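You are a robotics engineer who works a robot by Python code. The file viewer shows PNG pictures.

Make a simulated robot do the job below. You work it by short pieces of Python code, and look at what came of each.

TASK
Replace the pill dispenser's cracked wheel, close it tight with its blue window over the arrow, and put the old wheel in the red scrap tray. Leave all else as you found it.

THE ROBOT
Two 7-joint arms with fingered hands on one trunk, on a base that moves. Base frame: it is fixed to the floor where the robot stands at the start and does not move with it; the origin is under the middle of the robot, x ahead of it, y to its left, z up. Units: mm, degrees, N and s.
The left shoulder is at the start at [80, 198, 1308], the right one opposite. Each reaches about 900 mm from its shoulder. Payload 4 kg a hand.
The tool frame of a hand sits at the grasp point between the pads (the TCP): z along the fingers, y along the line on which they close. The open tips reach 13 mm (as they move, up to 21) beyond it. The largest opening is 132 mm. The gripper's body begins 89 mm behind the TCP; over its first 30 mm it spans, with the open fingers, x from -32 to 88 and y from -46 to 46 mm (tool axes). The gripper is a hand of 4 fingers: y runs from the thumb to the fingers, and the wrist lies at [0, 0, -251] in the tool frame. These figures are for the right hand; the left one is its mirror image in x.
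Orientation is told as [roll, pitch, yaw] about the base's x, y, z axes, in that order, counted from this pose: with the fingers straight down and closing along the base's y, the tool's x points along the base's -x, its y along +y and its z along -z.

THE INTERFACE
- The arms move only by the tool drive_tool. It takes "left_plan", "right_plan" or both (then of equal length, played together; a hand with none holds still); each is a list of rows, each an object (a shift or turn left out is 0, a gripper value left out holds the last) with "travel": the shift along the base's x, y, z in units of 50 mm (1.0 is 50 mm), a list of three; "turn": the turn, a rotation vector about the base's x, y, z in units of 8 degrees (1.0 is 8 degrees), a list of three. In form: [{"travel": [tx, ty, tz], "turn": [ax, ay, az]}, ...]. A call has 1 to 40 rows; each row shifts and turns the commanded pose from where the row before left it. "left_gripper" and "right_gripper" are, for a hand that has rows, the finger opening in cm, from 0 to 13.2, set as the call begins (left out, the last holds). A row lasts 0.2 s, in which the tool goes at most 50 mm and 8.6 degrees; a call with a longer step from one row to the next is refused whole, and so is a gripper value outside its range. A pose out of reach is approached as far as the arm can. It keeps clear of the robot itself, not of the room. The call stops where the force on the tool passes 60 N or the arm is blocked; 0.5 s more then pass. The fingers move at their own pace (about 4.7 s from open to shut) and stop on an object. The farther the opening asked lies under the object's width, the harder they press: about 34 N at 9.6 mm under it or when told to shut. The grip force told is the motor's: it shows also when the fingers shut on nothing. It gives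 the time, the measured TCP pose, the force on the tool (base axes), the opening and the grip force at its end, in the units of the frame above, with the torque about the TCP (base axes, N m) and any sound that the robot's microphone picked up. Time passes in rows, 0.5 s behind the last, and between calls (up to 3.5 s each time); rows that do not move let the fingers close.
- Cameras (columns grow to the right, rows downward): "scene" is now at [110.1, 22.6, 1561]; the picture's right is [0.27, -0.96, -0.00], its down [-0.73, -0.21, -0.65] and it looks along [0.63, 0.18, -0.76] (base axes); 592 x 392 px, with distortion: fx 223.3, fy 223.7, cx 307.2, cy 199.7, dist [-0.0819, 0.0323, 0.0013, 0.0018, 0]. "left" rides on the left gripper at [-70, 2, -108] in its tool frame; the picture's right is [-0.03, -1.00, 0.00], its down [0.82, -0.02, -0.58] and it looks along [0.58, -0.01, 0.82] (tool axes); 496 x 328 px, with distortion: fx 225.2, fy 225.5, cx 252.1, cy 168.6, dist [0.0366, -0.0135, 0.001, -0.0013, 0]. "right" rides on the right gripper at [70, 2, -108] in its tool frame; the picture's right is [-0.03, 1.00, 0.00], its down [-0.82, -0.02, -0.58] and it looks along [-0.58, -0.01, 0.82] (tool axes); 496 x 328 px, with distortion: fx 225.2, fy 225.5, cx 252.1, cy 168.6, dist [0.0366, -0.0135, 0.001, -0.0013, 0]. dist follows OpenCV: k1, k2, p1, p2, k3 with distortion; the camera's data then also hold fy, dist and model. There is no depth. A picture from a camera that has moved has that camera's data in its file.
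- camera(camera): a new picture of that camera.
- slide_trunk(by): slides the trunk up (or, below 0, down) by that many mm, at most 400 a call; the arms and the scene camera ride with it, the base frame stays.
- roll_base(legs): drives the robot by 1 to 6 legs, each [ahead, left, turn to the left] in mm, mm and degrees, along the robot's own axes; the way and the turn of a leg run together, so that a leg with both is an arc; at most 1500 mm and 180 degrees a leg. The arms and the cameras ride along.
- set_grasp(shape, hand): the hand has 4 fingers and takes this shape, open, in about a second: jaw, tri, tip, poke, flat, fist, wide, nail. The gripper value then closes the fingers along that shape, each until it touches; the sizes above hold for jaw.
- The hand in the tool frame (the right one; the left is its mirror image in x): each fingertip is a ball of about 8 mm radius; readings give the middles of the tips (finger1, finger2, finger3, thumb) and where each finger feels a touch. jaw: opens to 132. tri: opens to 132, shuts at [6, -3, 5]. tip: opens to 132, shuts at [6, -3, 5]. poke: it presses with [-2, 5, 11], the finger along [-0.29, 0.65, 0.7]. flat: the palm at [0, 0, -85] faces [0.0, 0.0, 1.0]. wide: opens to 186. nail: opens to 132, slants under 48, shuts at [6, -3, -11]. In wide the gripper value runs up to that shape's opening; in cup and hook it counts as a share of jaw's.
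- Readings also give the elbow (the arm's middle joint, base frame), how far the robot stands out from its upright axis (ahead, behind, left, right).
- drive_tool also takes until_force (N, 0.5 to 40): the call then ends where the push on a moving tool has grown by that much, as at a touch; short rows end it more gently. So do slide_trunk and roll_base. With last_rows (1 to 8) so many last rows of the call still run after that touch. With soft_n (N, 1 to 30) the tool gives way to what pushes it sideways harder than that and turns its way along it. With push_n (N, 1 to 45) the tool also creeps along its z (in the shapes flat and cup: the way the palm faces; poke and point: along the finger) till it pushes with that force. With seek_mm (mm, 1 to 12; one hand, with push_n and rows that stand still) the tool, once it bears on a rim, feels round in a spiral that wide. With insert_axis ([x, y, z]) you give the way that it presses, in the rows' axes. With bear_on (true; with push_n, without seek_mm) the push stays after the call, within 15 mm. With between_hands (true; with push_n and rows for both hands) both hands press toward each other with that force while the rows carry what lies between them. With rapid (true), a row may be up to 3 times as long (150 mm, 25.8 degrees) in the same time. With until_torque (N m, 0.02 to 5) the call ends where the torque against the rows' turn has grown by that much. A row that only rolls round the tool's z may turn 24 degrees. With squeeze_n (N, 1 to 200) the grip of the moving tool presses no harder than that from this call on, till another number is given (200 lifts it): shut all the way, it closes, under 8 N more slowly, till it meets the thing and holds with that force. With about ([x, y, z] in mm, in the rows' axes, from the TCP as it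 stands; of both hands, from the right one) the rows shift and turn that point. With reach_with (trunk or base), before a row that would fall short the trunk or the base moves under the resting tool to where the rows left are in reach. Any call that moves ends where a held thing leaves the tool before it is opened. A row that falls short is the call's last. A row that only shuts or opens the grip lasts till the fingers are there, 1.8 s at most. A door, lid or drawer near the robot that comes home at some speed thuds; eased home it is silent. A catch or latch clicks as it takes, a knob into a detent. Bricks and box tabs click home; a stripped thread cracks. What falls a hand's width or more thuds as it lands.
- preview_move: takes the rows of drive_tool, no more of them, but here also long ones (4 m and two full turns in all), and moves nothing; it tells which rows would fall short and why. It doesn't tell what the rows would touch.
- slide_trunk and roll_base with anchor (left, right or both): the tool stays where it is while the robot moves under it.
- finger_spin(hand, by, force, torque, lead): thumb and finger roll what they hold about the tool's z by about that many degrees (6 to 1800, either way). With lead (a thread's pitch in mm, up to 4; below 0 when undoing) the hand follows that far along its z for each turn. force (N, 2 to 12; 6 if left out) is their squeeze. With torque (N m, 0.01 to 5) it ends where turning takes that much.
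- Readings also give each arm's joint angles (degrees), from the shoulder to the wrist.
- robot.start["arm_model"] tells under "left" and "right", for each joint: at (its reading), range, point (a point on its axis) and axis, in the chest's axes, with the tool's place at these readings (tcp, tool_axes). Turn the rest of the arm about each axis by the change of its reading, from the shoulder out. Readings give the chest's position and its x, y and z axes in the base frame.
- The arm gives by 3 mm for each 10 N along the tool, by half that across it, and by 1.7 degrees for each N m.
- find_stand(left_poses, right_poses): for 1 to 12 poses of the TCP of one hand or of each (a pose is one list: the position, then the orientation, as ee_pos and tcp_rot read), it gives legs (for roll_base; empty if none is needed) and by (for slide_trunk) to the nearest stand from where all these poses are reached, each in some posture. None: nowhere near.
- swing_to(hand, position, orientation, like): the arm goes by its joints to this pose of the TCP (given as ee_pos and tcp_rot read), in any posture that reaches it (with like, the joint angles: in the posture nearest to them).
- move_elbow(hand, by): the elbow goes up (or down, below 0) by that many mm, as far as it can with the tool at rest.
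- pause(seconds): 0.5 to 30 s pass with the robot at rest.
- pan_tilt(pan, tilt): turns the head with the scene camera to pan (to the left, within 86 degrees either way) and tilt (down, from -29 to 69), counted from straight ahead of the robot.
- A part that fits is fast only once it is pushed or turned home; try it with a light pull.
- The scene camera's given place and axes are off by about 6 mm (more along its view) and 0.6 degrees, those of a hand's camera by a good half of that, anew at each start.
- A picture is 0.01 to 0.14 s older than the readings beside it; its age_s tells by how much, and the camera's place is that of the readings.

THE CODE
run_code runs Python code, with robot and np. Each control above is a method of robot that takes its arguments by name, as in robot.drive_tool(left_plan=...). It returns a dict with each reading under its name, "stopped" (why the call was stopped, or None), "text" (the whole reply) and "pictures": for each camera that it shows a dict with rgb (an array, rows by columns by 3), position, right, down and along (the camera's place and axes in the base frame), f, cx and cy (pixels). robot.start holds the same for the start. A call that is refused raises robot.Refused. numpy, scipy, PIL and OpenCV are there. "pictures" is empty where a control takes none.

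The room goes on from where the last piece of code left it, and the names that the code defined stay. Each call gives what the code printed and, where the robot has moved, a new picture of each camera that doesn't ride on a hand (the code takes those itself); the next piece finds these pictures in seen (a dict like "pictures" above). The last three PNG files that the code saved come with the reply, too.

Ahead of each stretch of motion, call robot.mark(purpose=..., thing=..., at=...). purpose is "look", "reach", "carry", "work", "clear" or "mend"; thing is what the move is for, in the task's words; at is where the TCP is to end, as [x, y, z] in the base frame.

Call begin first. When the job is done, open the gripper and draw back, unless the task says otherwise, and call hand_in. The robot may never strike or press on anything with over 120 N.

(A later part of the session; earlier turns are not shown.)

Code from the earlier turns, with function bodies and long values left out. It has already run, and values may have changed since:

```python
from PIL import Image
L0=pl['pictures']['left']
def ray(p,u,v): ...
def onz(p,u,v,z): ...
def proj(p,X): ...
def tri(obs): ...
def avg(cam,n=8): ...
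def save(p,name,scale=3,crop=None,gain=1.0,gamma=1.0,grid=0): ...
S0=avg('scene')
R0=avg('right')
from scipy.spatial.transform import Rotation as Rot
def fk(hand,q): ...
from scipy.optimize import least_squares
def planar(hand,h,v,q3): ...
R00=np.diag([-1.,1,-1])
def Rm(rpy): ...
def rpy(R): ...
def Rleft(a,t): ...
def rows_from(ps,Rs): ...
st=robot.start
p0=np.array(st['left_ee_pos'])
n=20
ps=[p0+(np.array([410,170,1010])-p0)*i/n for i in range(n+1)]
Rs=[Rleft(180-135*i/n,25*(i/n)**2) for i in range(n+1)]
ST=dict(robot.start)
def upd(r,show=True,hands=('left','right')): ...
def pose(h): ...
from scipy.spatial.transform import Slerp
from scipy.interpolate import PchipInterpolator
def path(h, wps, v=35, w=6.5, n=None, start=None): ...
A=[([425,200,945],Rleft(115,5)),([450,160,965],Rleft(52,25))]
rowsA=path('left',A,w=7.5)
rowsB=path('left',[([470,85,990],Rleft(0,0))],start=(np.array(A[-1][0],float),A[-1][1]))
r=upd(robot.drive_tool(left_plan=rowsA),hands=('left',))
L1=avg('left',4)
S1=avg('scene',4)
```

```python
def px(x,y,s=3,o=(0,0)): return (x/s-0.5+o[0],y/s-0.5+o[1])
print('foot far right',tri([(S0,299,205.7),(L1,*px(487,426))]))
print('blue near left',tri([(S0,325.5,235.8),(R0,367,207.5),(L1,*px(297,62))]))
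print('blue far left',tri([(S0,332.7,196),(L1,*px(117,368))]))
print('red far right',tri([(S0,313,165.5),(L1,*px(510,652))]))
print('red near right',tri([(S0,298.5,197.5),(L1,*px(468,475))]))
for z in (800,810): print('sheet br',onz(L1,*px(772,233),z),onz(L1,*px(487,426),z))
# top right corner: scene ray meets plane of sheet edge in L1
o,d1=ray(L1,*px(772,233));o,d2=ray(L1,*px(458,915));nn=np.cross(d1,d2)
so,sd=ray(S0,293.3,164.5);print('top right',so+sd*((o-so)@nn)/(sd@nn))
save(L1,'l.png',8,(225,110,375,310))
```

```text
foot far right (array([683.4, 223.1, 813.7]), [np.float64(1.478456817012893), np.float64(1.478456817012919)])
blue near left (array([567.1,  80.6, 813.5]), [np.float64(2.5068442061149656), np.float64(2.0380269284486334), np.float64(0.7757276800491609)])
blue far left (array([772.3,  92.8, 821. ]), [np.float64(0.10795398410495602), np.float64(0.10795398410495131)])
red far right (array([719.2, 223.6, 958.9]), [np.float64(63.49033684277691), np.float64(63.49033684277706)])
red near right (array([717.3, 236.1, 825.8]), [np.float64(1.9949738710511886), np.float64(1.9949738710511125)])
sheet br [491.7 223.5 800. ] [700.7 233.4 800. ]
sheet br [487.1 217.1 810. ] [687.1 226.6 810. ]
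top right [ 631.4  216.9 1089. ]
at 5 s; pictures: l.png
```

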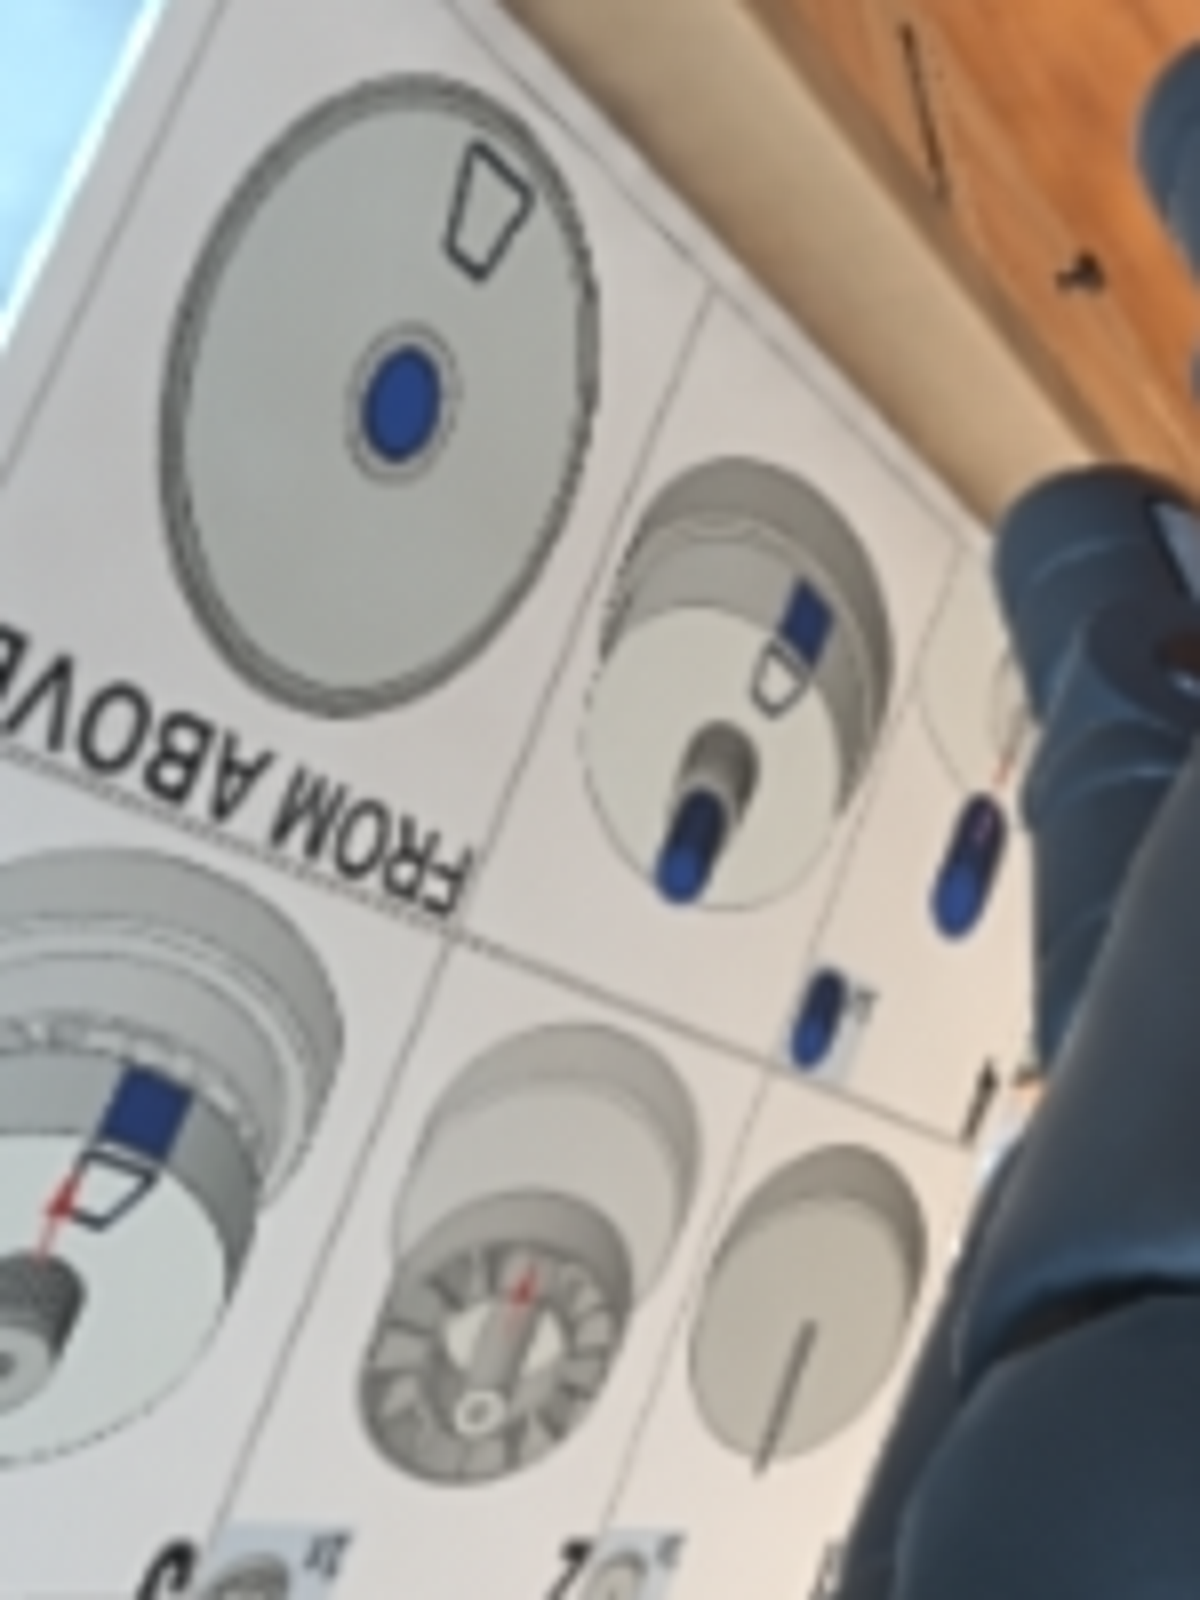

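```python
robot.mark(purpose='reach',thing='pill dispenser',at=[725,-99,964])
r=upd(robot.roll_base(legs=[[278,-260,0]]))
S2=avg('scene',6);L2=avg('left',3);R2=avg('right',3)
save(S2,'s.png',6,(170,130,390,320),grid=10);save(L2,'l.png',2.5);save(R2,'r.png',2.5,gain=1.5)
```

```text
clock: 7.9
left_ee_pos: [733.5, -91.6, 965.7]
left_tcp_rot: [0.4, 24.9, -127.7]
left_force: [0.1, -0.1, 1.3]
left_wrist_torque: [0.01, 0.0, 0.03]
left_width: 131.7
left_gripper_force: 0.0
left_shape: jaw
left_fingertips: [[-17.5, 73.1, 5.9], [18.0, 74.1, 4.6], [17.5, -73.5, 4.7], [-18.1, -74.3, 5.2]]
left_joint angles: [-21.5, -35.2, 77.8, 77.7, 31.2, -143.5, 29.0]
left_elbow: [404.1, -74.7, 1070.5]
right_ee_pos: [661.7, -348.2, 961.1]
right_tcp_rot: [0.1, 0.0, 0.2]
right_force: [0.4, 0.3, -0.7]
right_wrist_torque: [-0.01, 0.03, -0.01]
right_width: 131.7
right_gripper_force: 0.0
right_shape: jaw
right_fingertips: [[18.0, 73.8, 4.3], [-17.3, 73.4, 5.0], [-18.4, -73.6, 5.0], [17.3, -74.6, 5.4]]
right_joint angles: [-19.2, -46.7, 94.2, 69.9, 108.2, 161.3, 37.4]
right_elbow: [389.6, -442.4, 1104.9]
trunk travel left (down, up): [-717.0, 123.0]
robot x, y, heading: [286.3, -258.9, 0.5]
chest position: [285.5, -255.1, 1305.8]
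--
at 8 s; pictures: scene, s.png, l.png, r.png
```

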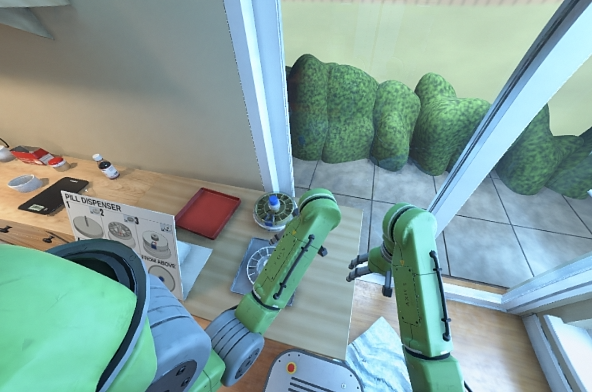

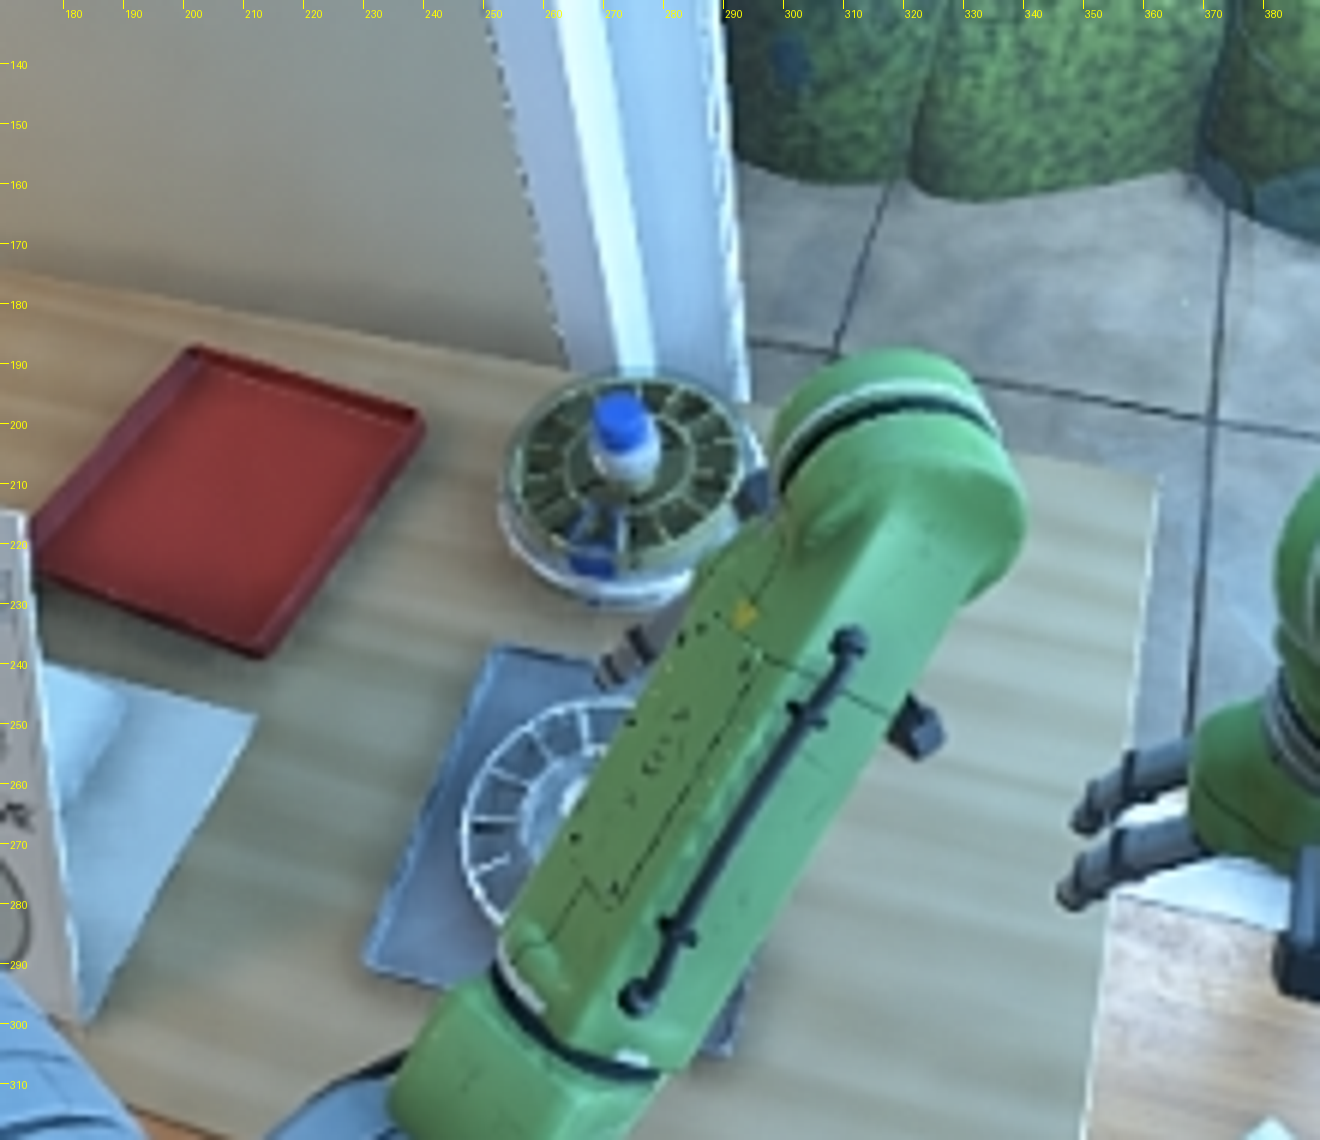

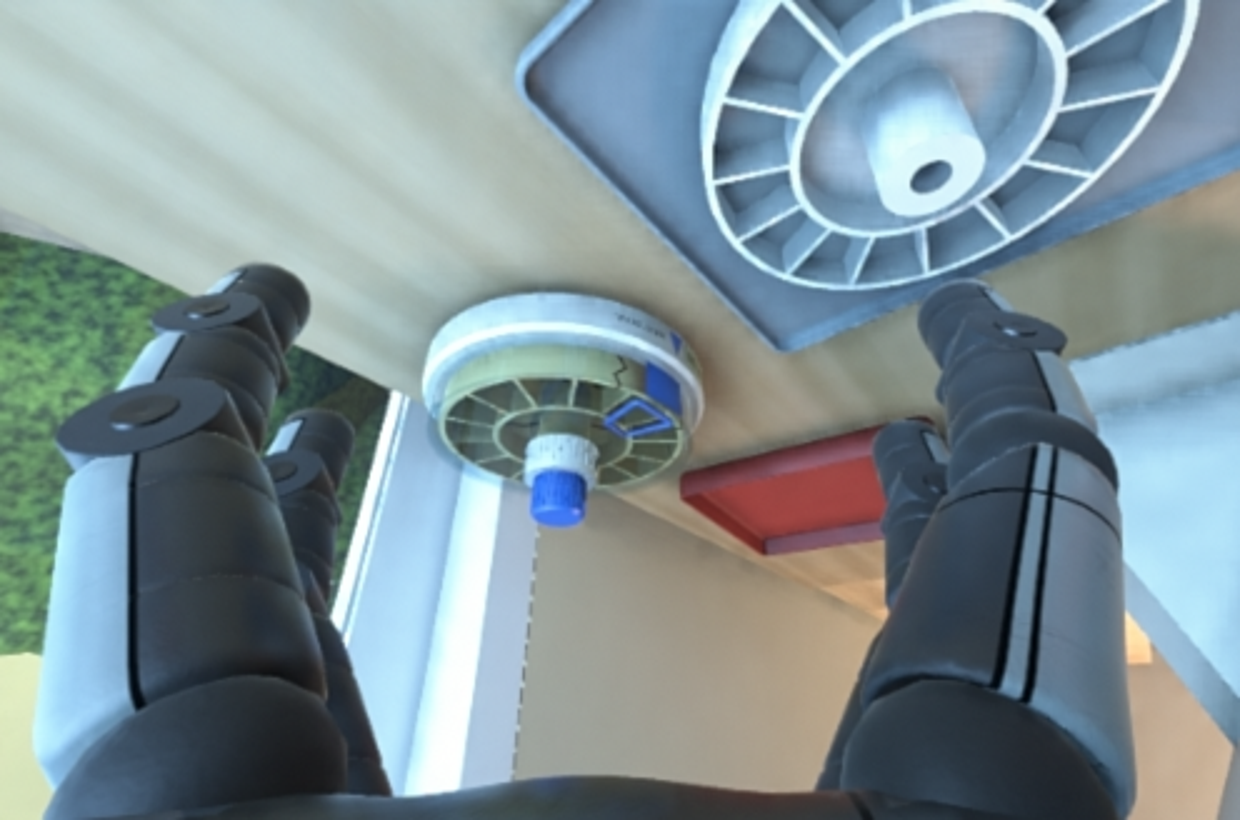

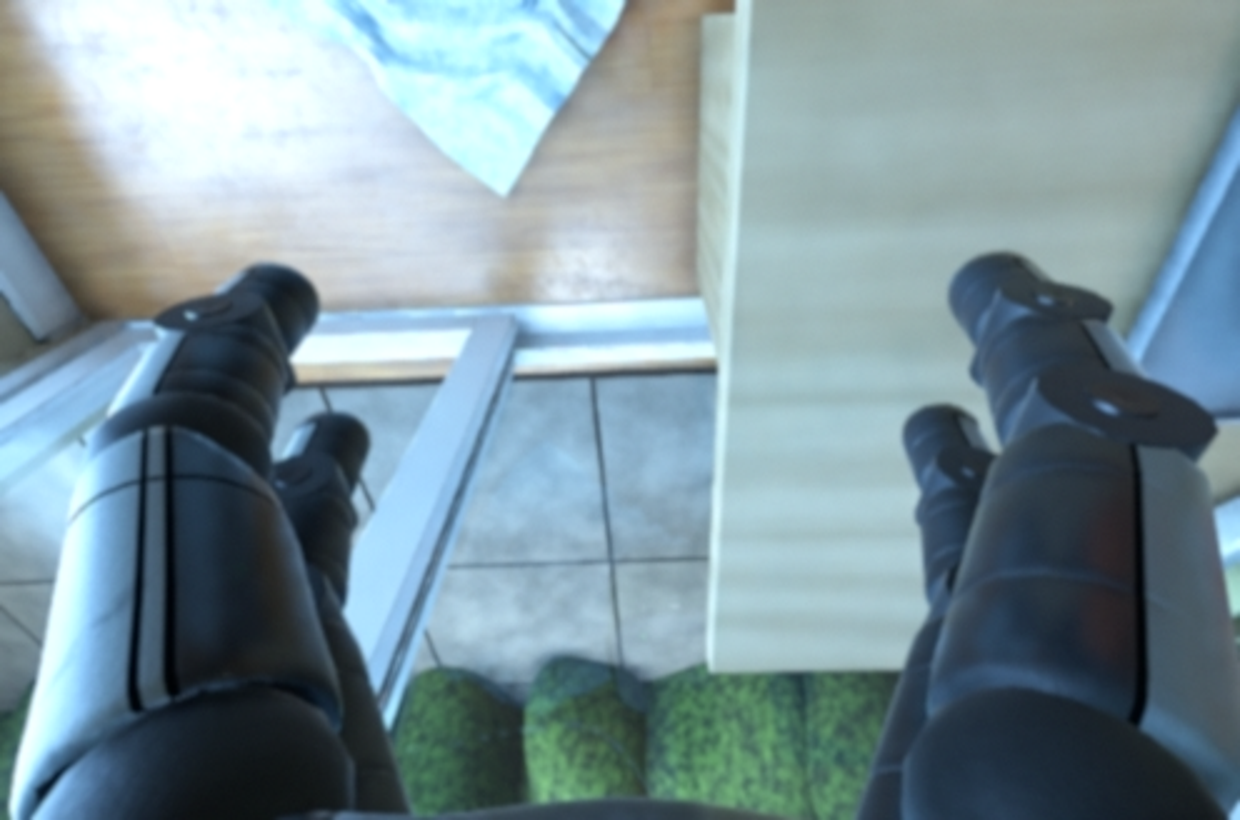

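```python
save(L2,'l.png',10,(162,110,290,218),grid=10)
save(L2,'l2.png',6,(275,0,490,125),grid=10)
print('knob top',tri([(S0,349.6,163),(S2,272.3,198.3),(L2,222.8,205)]))
print('hub',tri([(S0,356.1,213.6),(R0,304.4,271.0),(L2,372.2,70.2)]))
print('sheet corner',tri([(S0,293.3,164.5),(S2,173.8,214.5)]))
print('red fr',tri([(S0,313,165.5),(S2,240,198),(L2,*px(681,488,2.5))]),'fl',tri([(S0,275,157.5),(S2,201,186.5),(L2,*px(764,555,2.5))]),'nr',tri([(S0,298.5,197.5),(S2,213.5,237.5),(L1,*px(468,475))]))
print('foot',tri([(S0,299,205.7),(L1,*px(487,426)),(S2,212.5,248.7)]))
```

```text
knob top (array([896.5,  51.1, 915.1]), [np.float64(3.4569579322338138), np.float64(0.3781016241736595), np.float64(3.2532486852924105)])
hub (array([663.6, -16.7, 862.5]), [np.float64(5.097559875061035), np.float64(3.8892076353806724), np.float64(1.8363375226363057)])
sheet corner (array([ 636.6,  218.6, 1083.5]), [np.float64(0.6690329031962915), np.float64(0.6690329031960444)])
red fr (array([919.4, 223.5, 835.8]), [np.float64(7.135060708773581), np.float64(1.5326999111630137), np.float64(8.256303758483844)]) fl (array([930.2, 426.7, 840.1]), [np.float64(2.1540907536551046), np.float64(0.976669416985584), np.float64(2.789968279252014)]) nr (array([717.4, 236. , 825.7]), [np.float64(1.9610296059111967), np.float64(0.1218801548156705), np.float64(2.0304741887117443)])
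foot (array([678.4, 220.7, 817.5]), [np.float64(2.4700239511909303), np.float64(1.4898045050316158), np.float64(1.8367145884895448)])
at 8 s; pictures: l.png, l2.png
```

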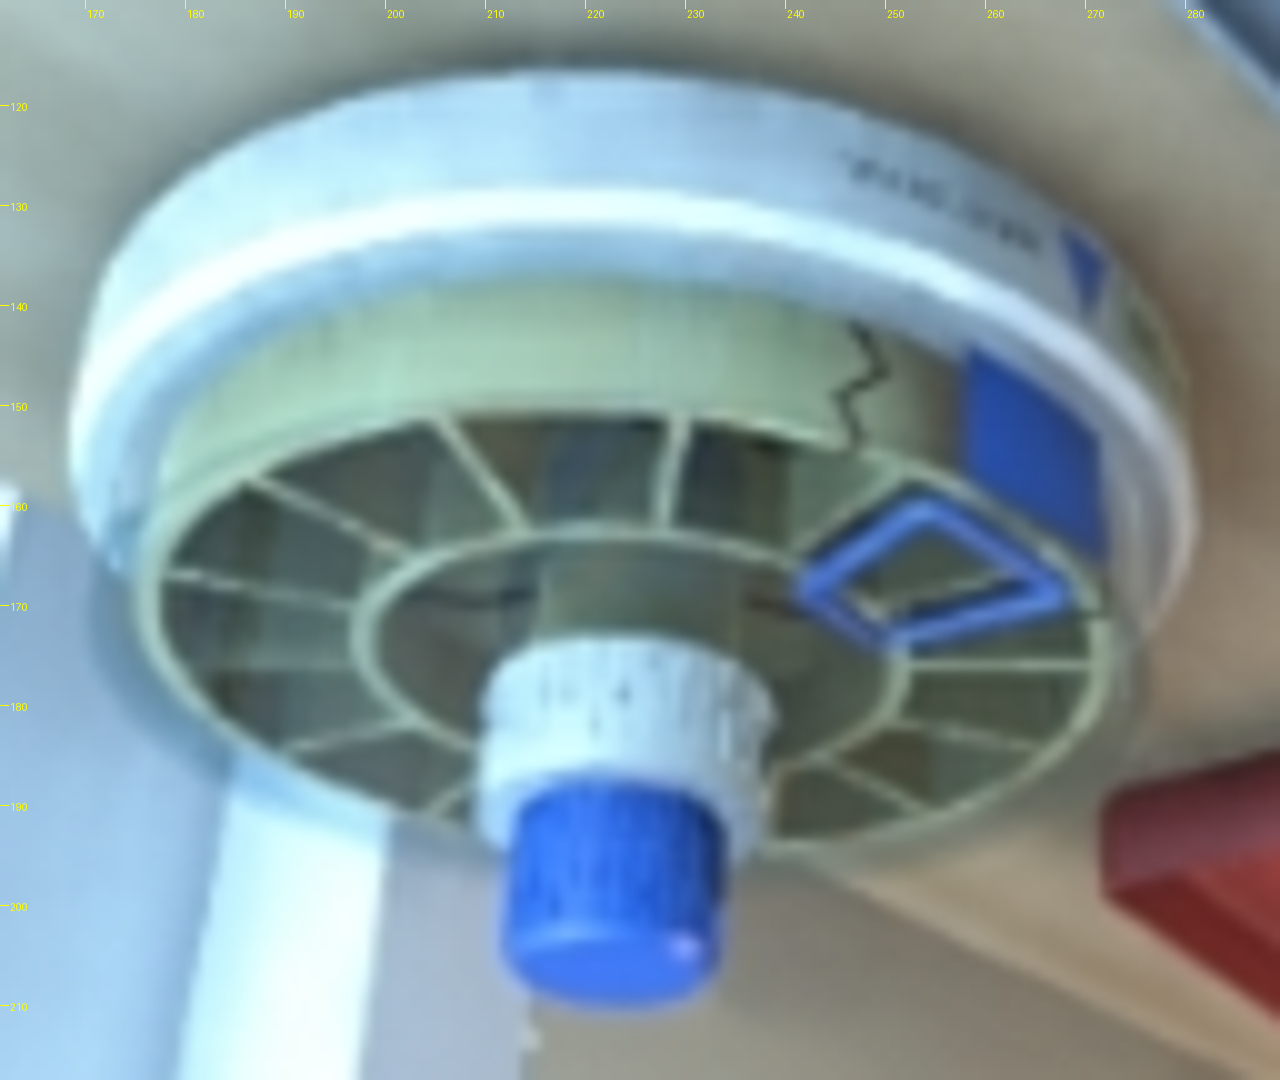

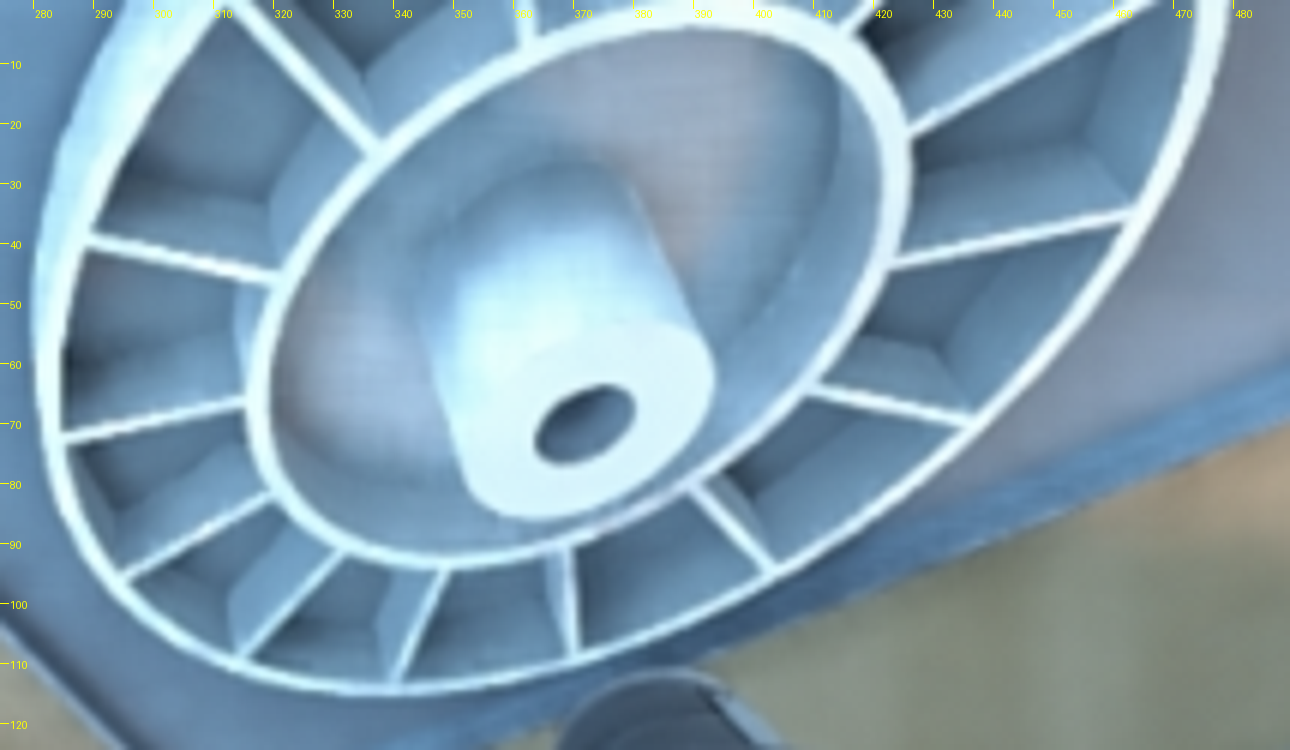

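```python
from PIL import ImageDraw
def circ(c,r,z,n=72,a0=0,a1=360):
    a=np.radians(np.linspace(a0,a1,n));return np.stack([c[0]+r*np.cos(a),c[1]+r*np.sin(a),np.full(n,z)],1)
def overlay(p,name,curves,scale,crop,gain=1.0,gamma=1.0):
    save(p,name,scale,crop,gain=gain,gamma=gamma,grid=10)
    im=Image.open(name);d=ImageDraw.Draw(im)
    for X in curves:
        uv=(proj(p,X)+0.5-np.array(crop[:2]))*scale
        for x,y in uv: d.ellipse([x-1,y-1,x+1,y+1],fill=(255,0,0))
    im.save(name)
def fitc(p,pts,z):
    X=np.array([onz(p,u,v,z)[:2] for u,v in pts])
    r=least_squares(lambda x:np.hypot(X[:,0]-x[0],X[:,1]-x[1])-x[2],[*X.mean(0),30]);return r.x,np.std(r.fun)
def P(l,s,o): return [px(x,y,s,o) for x,y in l]
o=(162,110)
basetop=P([(68,440),(100,350),(200,270),(400,203),(570,187),(800,213),(1000,285),(1130,385),(1197,510)],10,o)
basebot=P([(110,262),(200,170),(350,100),(550,68),(800,95),(1000,172),(1130,285)],10,o)
rim=P([(137,590),(180,510),(300,443),(560,400),(800,425),(1000,497),(1112,640),(1060,750),(900,830),(780,852),(300,770),(180,690)],10,o)
ktop=P([(502,950),(530,925),(610,915),(690,930),(720,960),(690,995),(610,1010),(530,990)],10,o)
bossbot=P([(480,705),(520,660),(620,635),(720,655),(775,715)],10,o)
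knobbot=P([(510,830),(550,792),(620,780),(690,795),(728,840)],10,o)
for nm,pts,zs in (('basebot',basebot,(810,815,820)),('basetop',basetop,(830,835,840)),('rim',rim,(852,857,862)),('bossbot',bossbot,(870,875,880)),('knobbot',knobbot,(890,895,900)),('ktop',ktop,(912,917,922))):
    print(nm,[(z,fitc(L2,pts,z)[0]) for z in zs])
o=(275,0)
hole=P([(533,440),(560,400),(605,383),(636,405),(612,447),(565,466)],6,o)
hub=P([(467,480),(530,521),(620,495),(690,435),(715,378),(690,332),(650,320)],6,o)
wr=P([(35,400),(75,545),(200,660),(390,698),(600,665),(850,545),(1050,365),(1180,160),(1228,20)],6,o)
print('hole',[(z,fitc(L2,hole,z)[0]) for z in (855,860,865)]);print('hub',[(z,fitc(L2,hub,z)[0]) for z in (855,860,865)]);print('rim',[(z,fitc(L2,wr,z)) for z in (835,840,845)])
def balls(h,p,tips=None,r=8):
    t,R=pose(h);out=[]
    for f in (tips if tips is not None else ST[h+'_fingertips']):
        c=t+R@np.array(f,float);d=c-p['position'];d/=np.linalg.norm(d);e1=np.cross(d,[0.3,0.2,1]);e1/=np.linalg.norm(e1);e2=np.cross(d,e1)
        a=np.linspace(0,2*np.pi,50);out.append(c+r*np.outer(np.cos(a),e1)+r*np.outer(np.sin(a),e2))
    return out
T4=[[18,74,5],[-18,74,5],[-18,-74,5],[18,-74,5]]
overlay(L2,'l.png',balls('left',L2,T4),4,(60,80,440,220),gamma=0.7)
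overlay(R2,'r.png',balls('right',R2,T4),4,(60,80,440,220),gain=1.5,gamma=0.7)
```

```text
basebot [(810, array([905.6,  61.4,  94. ])), (815, array([900.3,  56. ,  91.9])), (820, array([895. ,  50.6,  89.8]))]
basetop [(830, array([908. ,  64.8,  96. ])), (835, array([902.1,  58.8,  93.7])), (840, array([896.2,  52.8,  91.3]))]
rim [(852, array([910.4,  67.7,  81.3])), (857, array([903.7,  60.9,  79. ])), (862, array([897. ,  54.2,  76.8]))]
bossbot [(870, array([896.3,  52.9,  23.4])), (875, array([889.3,  45.8,  22.7])), (880, array([882.3,  38.7,  22. ]))]
knobbot [(890, array([898. ,  54.6,  17.2])), (895, array([890. ,  46.5,  16.6])), (900, array([881.9,  38.4,  16. ]))]
ktop [(912, array([898.5,  55.4,  18.5])), (917, array([889. ,  45.7,  17.8])), (922, array([879.5,  36.1,  17. ]))]
hole [(855, array([661.9, -10.2,   6.9])), (860, array([662.1, -15. ,   6.7])), (865, array([662.2, -19.7,   6.5]))]
hub [(855, array([662. , -10.2,  16.7])), (860, array([662.1, -14.9,  16.2])), (865, array([662.3, -19.6,  15.8]))]
rim [(835, (array([662.2, -10.2,  79.3]), np.float64(0.5547656198985992))), (840, (array([662.3, -14.5,  77.3]), np.float64(0.5408057401829918))), (845, (array([662.4, -18.7,  75.3]), np.float64(0.5268458604673806)))]
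at 8 s; pictures: l.png, r.png
```

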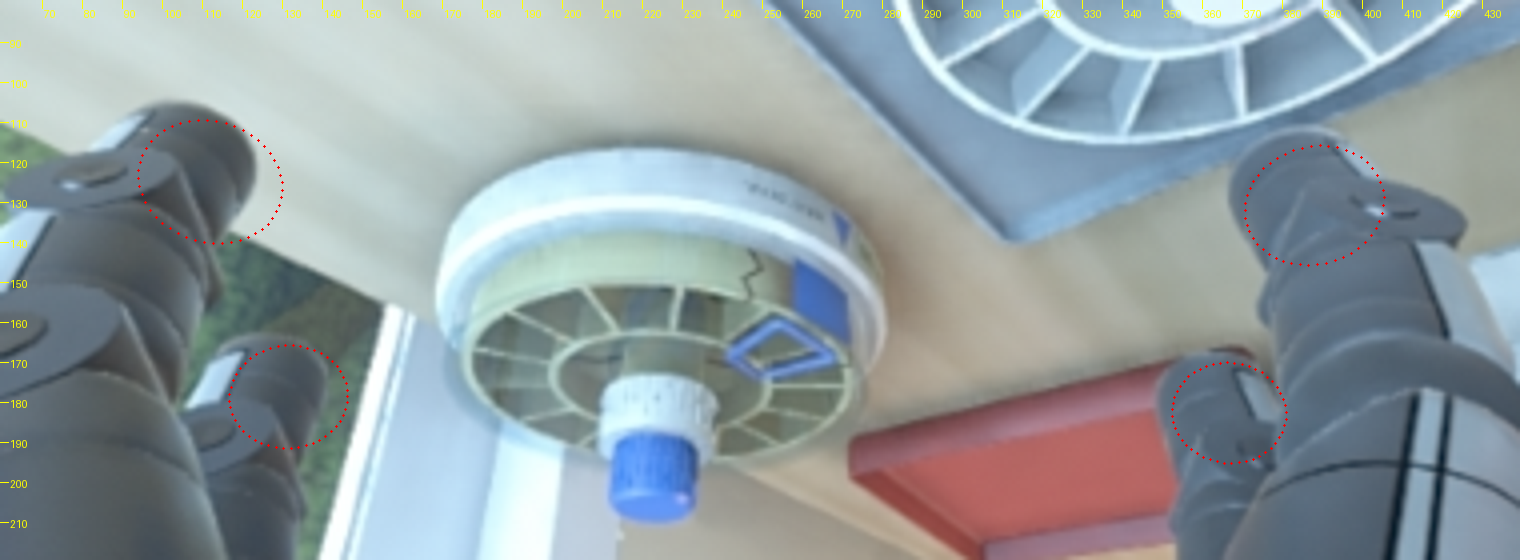

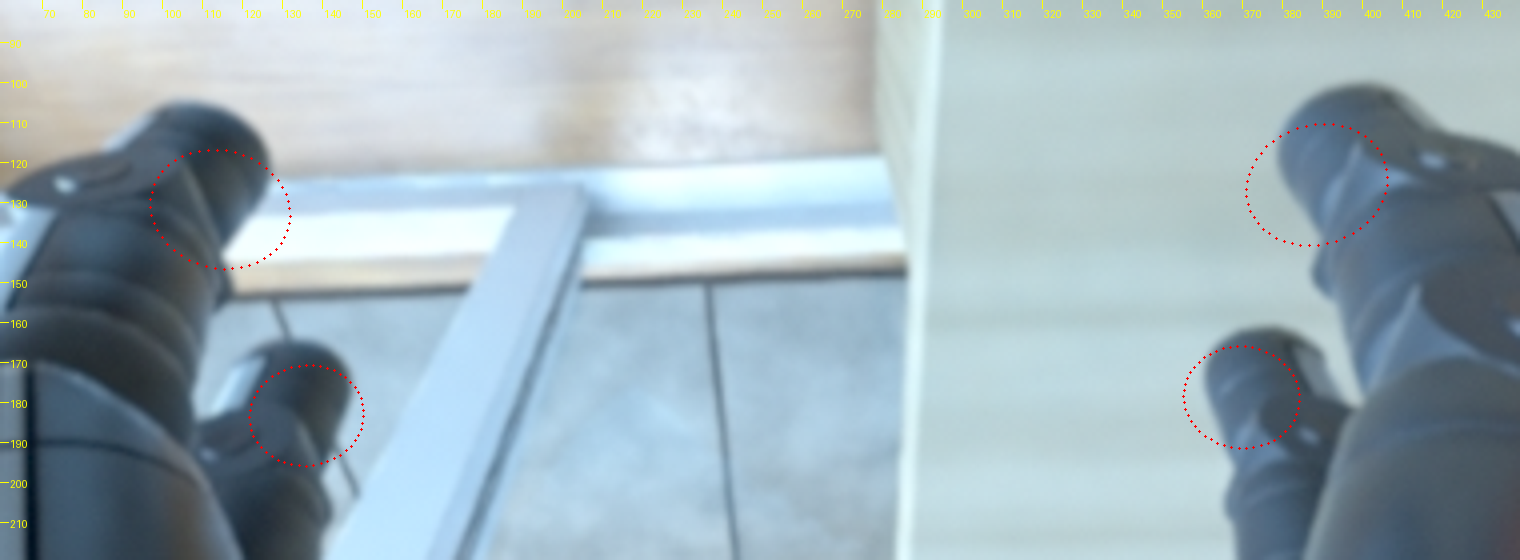

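```python
from scipy.ndimage import map_coordinates,gaussian_filter
for h,p in (('left',L2),('right',R2)):
    t,R=pose(h);print(h,R.T@(p['position']-t),[(R.T@p[k]).round(4).tolist() for k in ('right','down','along')])
    t,R=np.array(robot.start[h+'_ee_pos']),Rm(robot.start[h+'_tcp_rot']);p=L0 if h=='left' else R0
    print(h,R.T@(p['position']-t),[(R.T@p[k]).round(4).tolist() for k in ('right','down','along')])
def tiles(p,cs,name,s=14,w=22,gain=1,gamma=0.7):
    ims=[]
    for c in cs:
        save(p,'/tmp/t.png',s,(c[0]-w,c[1]-w,c[0]+w,c[1]+w),gain=gain,gamma=gamma,grid=5);ims.append(np.array(Image.open('/tmp/t.png')))
    Image.fromarray(np.vstack([np.hstack(ims[:2]),np.hstack(ims[2:])])).save(name)
tiles(L1,[(107,120),(383,127),(126,177),(362,181)],'l.png')
tiles(R2,[(109,121),(397,116),(133,178),(376,175)],'r.png',gain=1.5)
```

```text
left [ -70.9    1.5 -107.9] [[-0.0242, -0.9997, -0.0031], [0.8171, -0.0179, -0.5763], [0.576, -0.0165, 0.8173]]
left [ -70.     3.5 -107.1] [[-0.0262, -0.9997, 0.0018], [0.8152, -0.0224, -0.5789], [0.5788, -0.0138, 0.8154]]
right [  71.7    2.1 -108.3] [[-0.0251, 0.9997, 0.0006], [-0.8164, -0.0202, -0.5769], [-0.5769, -0.015, 0.8167]]
right [  71.5    1.8 -105.9] [[-0.0257, 0.9997, -0.0018], [-0.816, -0.0221, -0.5775], [-0.5775, -0.0134, 0.8164]]
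at 8 s; pictures: l.png, t.png, r.png
```

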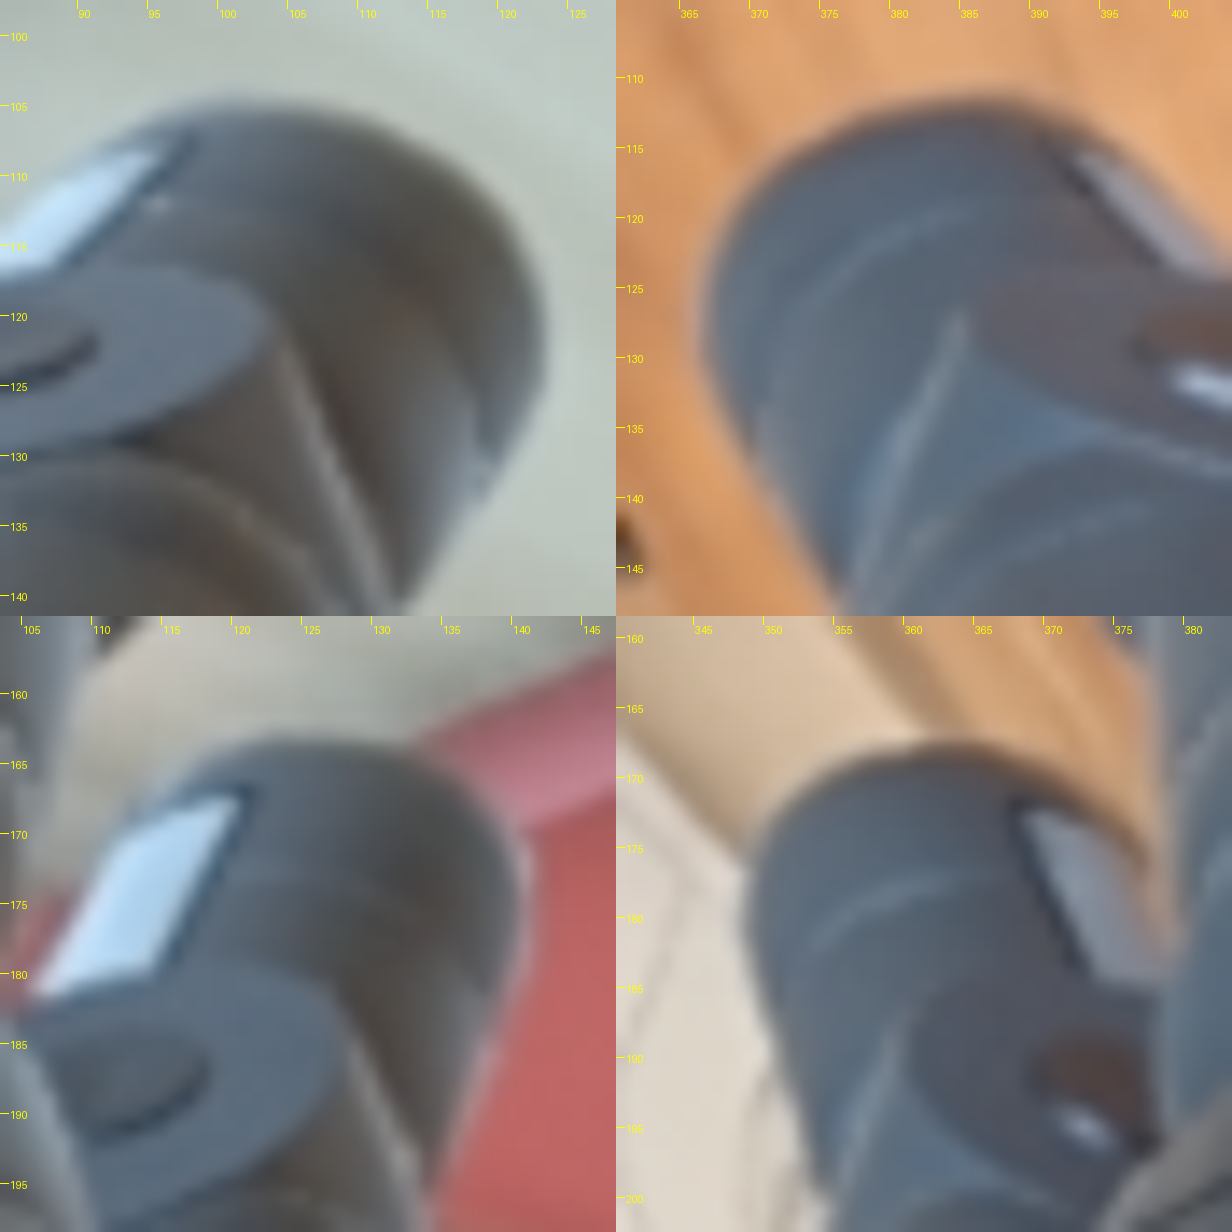

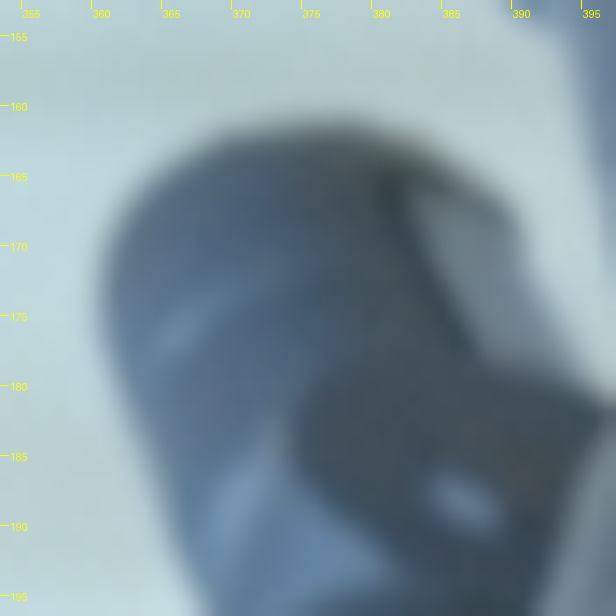

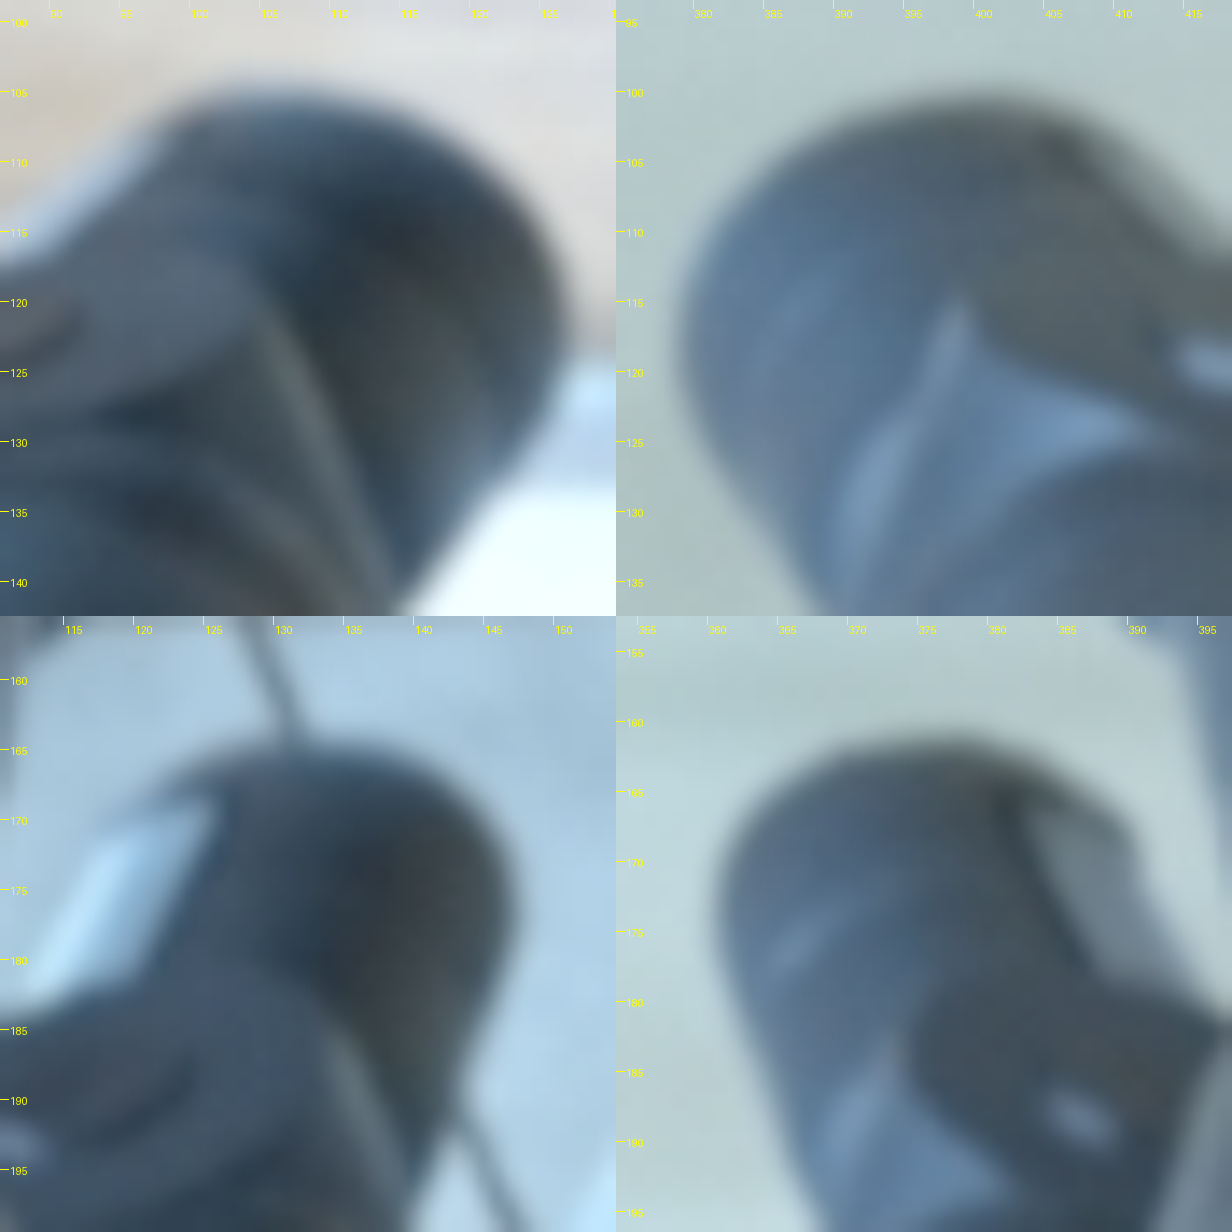

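```python
def tp(c,k,l): 
    ox,oy=(616*(k%2),616*(k//2));return [px(x-ox,y-oy,14,(c[0]-22,c[1]-22)) for x,y in l]
EL=[([-18,74,5],tp((107,120),0,[(230,99),(320,105),(400,132),(480,183),(530,255),(547,340),(535,400)])),
    ([-18,-74,5],tp((383,127),1,[(1000,99),(900,108),(820,137),(750,185),(712,250),(700,320),(712,385)])),
    ([18,74,5],tp((126,177),2,[(240,745),(320,737),(410,750),(480,800),(520,870),(522,930)])),
    ([18,-74,5],tp((362,181),3,[(1030,755),(950,742),(860,758),(790,800),(750,870),(745,925)]))]
ER=[([18,-74,5],tp((109,121),0,[(230,88),(320,88),(420,115),(500,170),(550,245),(566,320),(555,385)])),
    ([18,74,5],tp((397,116),1,[(1000,92),(900,103),(810,138),(735,198),(692,270),(678,345),(690,410)])),
    ([-18,-74,5],tp((133,178),2,[(240,748),(330,740),(420,765),(485,820),(516,900),(510,960)])),
    ([-18,74,5],tp((376,175),3,[(1000,742),(930,733),(840,750),(765,800),(722,865),(716,925)]))]
def camR(p): return np.stack([p['right'],p['down'],p['along']],1)
def orth(M): u,s,vt=np.linalg.svd(M);return u@vt
NOM={'left':(np.array([-70.2,2.2,-107.8]),orth(np.array([[-0.0255,-0.9997,0],[0.816,-0.021,-0.5775],[0.5775,-0.0147,0.8163]]).T)),
     'right':(np.array([70.2,2.2,-107.8]),orth(np.array([[-0.0255,0.9997,0],[-0.816,-0.021,-0.5775],[-0.5775,-0.0147,0.8163]]).T))}
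def toolcam(h,x):
    c,Rc=NOM[h];Rc=Rot.from_rotvec(np.radians(x[3:6])).as_matrix()@Rc
    q=dict(L0);q.update(position=c+x[:3],right=Rc[:,0],down=Rc[:,1],along=Rc[:,2]);return q
def tipres(h,x,E,rad):
    q=toolcam(h,x);out=[]
    for c,pts in E:
        for u,v in pts:
            o,d=ray(q,u,v);w=np.array(c)-o;out.append((np.linalg.norm(w-(w@d)*d)-rad)/0.4)
    return out
pri=np.array([3.5,3.5,3.5,.35,.35,.35])
r=least_squares(lambda x:np.r_[tipres('left',x[:6],EL,x[12]),tipres('right',x[6:12],ER,x[12]),x[:6]/pri,x[6:12]/pri,(x[12]-8)/0.3],np.r_[np.zeros(12),8])
print(r.x.round(2).tolist(),np.std(r.fun[:52])*0.4)
CAL={'left':r.x[:6],'right':r.x[6:12]}
def campose(h,p):
    c,Rc=NOM[h];Rt=orth(camR(p))@Rc.T;return np.array(p['position'])-Rt@c,Rt
def fix(h,p,x=None):
    t,Rt=campose(h,p);k=toolcam(h,CAL[h] if x is None else x);q=dict(p)
    q.update(position=t+Rt@k['position'],right=Rt@k['right'],down=Rt@k['down'],along=Rt@k['along']);return q
for h,p in (('left',L0),('left',L1),('left',L2),('right',R0),('right',R2)):
    t,Rt=campose(h,p);print(h,t,rpy(Rt).round(2).tolist())
L2c=fix('left',L2);R0c=fix('right',R0)
print('knob top',tri([(S0,349.6,163),(S2,272.3,198.3),(L2c,222.6,205.7)]))
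print('hub',tri([(R0c,304.4,271.0),(L2c,372.0,70.2)]))
for nm,pts,zs in (('basebot',basebot,(815,820)),('basetop',basetop,(835,840)),('rim',rim,(857,862)),('bossbot',bossbot,(865,870)),('knobbot',knobbot,(885,890)),('ktop',ktop,(910,915))):
    print(nm,[(z,fitc(L2c,pts,z)[0]) for z in zs])
```

```text
[1.96, -3.68, -0.48, 0.15, -0.31, 0.03, -5.62, -1.15, 2.18, 0.18, 0.22, -0.42, 8.08] 0.21343958086559434
left [396.8 230.2 931.8] [-0.0, 0.09, 0.04]
left [449.8 162.1 965.1] [0.17, 24.86, -127.98]
left [732.3 -91.7 965.3] [0.18, 24.8, -127.79]
right [375.9 -94.4 960.1] [0.1, 0.0, -0.01]
right [ 660.1 -348.3  961.5] [0.06, 0.04, 0.22]
knob top (array([893. ,  50.9, 917.6]), [np.float64(3.7145238685611863), np.float64(1.3454878743152807), np.float64(4.897004357560315)])
hub (array([658.6, -14.6, 861.4]), [np.float64(1.5119359424869203), np.float64(1.5119359424870575)])
basebot [(815, array([897.1,  58.9,  91.9])), (820, array([891.8,  53.6,  89.9]))]
basetop [(835, array([898.8,  61.7,  93.6])), (840, array([893. ,  55.8,  91.3]))]
rim [(857, array([899.8,  63.2,  78.4])), (862, array([893.2,  56.5,  76.2]))]
bossbot [(865, array([899.6,  62.4,  24.1])), (870, array([892.7,  55.4,  23.3]))]
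knobbot [(885, array([902.3,  65.1,  17.7])), (890, array([894.4,  57. ,  17.1]))]
ktop [(910, array([898.4,  61.3,  18.6])), (915, array([889.1,  51.8,  17.8]))]
at 8 s; pictures: none, as the robot has not moved
```

```python
def Rright(a,t):
    R=Rleft(a,t).copy();R[:,0]*=-1;R[:,1]*=-1;return R
C=np.array([892.,54.])
aR,tR,aL=50,50,40
uR=np.array([np.cos(np.radians(aR)),np.sin(np.radians(aR))]);uL=np.array([np.cos(np.radians(aL)),np.sin(np.radians(aL))])
pL=np.r_[C+6*uL,965];pR=np.r_[C-120*uR,930]
rl=path('left',[(pL,Rleft(aL,0))],n=12);rr=path('right',[(pR,Rright(aR,tR))],n=15)
rl+= [{}]*3
rr2=path('right',[(np.r_[C-58*uR,895],None)],start=(pR,Rright(aR,tR)),n=4)
rl2=path('left',[(pL-[0,0,58],None)],start=(pL,Rleft(aL,0)),n=4)
pv=robot.preview_move(left_plan=rl+rl2,right_plan=rr+rr2);print(pv['text'])
if 'every row' in pv['text']:
    robot.mark(purpose='reach',thing="pill dispenser's blue knob",at=[*pL[:2],907])
    r=upd(robot.set_grasp(shape='tip',hand='left'),hands=('left',))
    r=upd(robot.drive_tool(left_plan=rl,right_plan=rr,left_gripper=6.0,right_gripper=4.0))
    L3=avg('left',3);R3=avg('right',4);save(L3,'l.png',2.5);save(R3,'r.png',2.5,gain=1.5)
```

```text
right hand would fall short: row 14, 16, 18 (row 14: joint 5 at its end (1 is at the shoulder); short by 4.0 mm and 1.0 degrees; the last pose is in reach with the trunk moved by -300.0 mm; with reach_with the robot looks for a place from which the rows are in reach)
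left fingertips at the last pose, as now bent (base frame): [[930.0, -10.0, 901.0], [958.0, 13.0, 901.0], [863.0, 126.0, 902.0], [835.0, 103.0, 902.0]]
right fingertips at the last pose, as now bent (base frame): [[792.0, 52.0, 879.0], [807.0, 70.0, 907.0], [920.0, -25.0, 907.0], [905.0, -43.0, 879.0]]
at 8 s; pictures: scene
```

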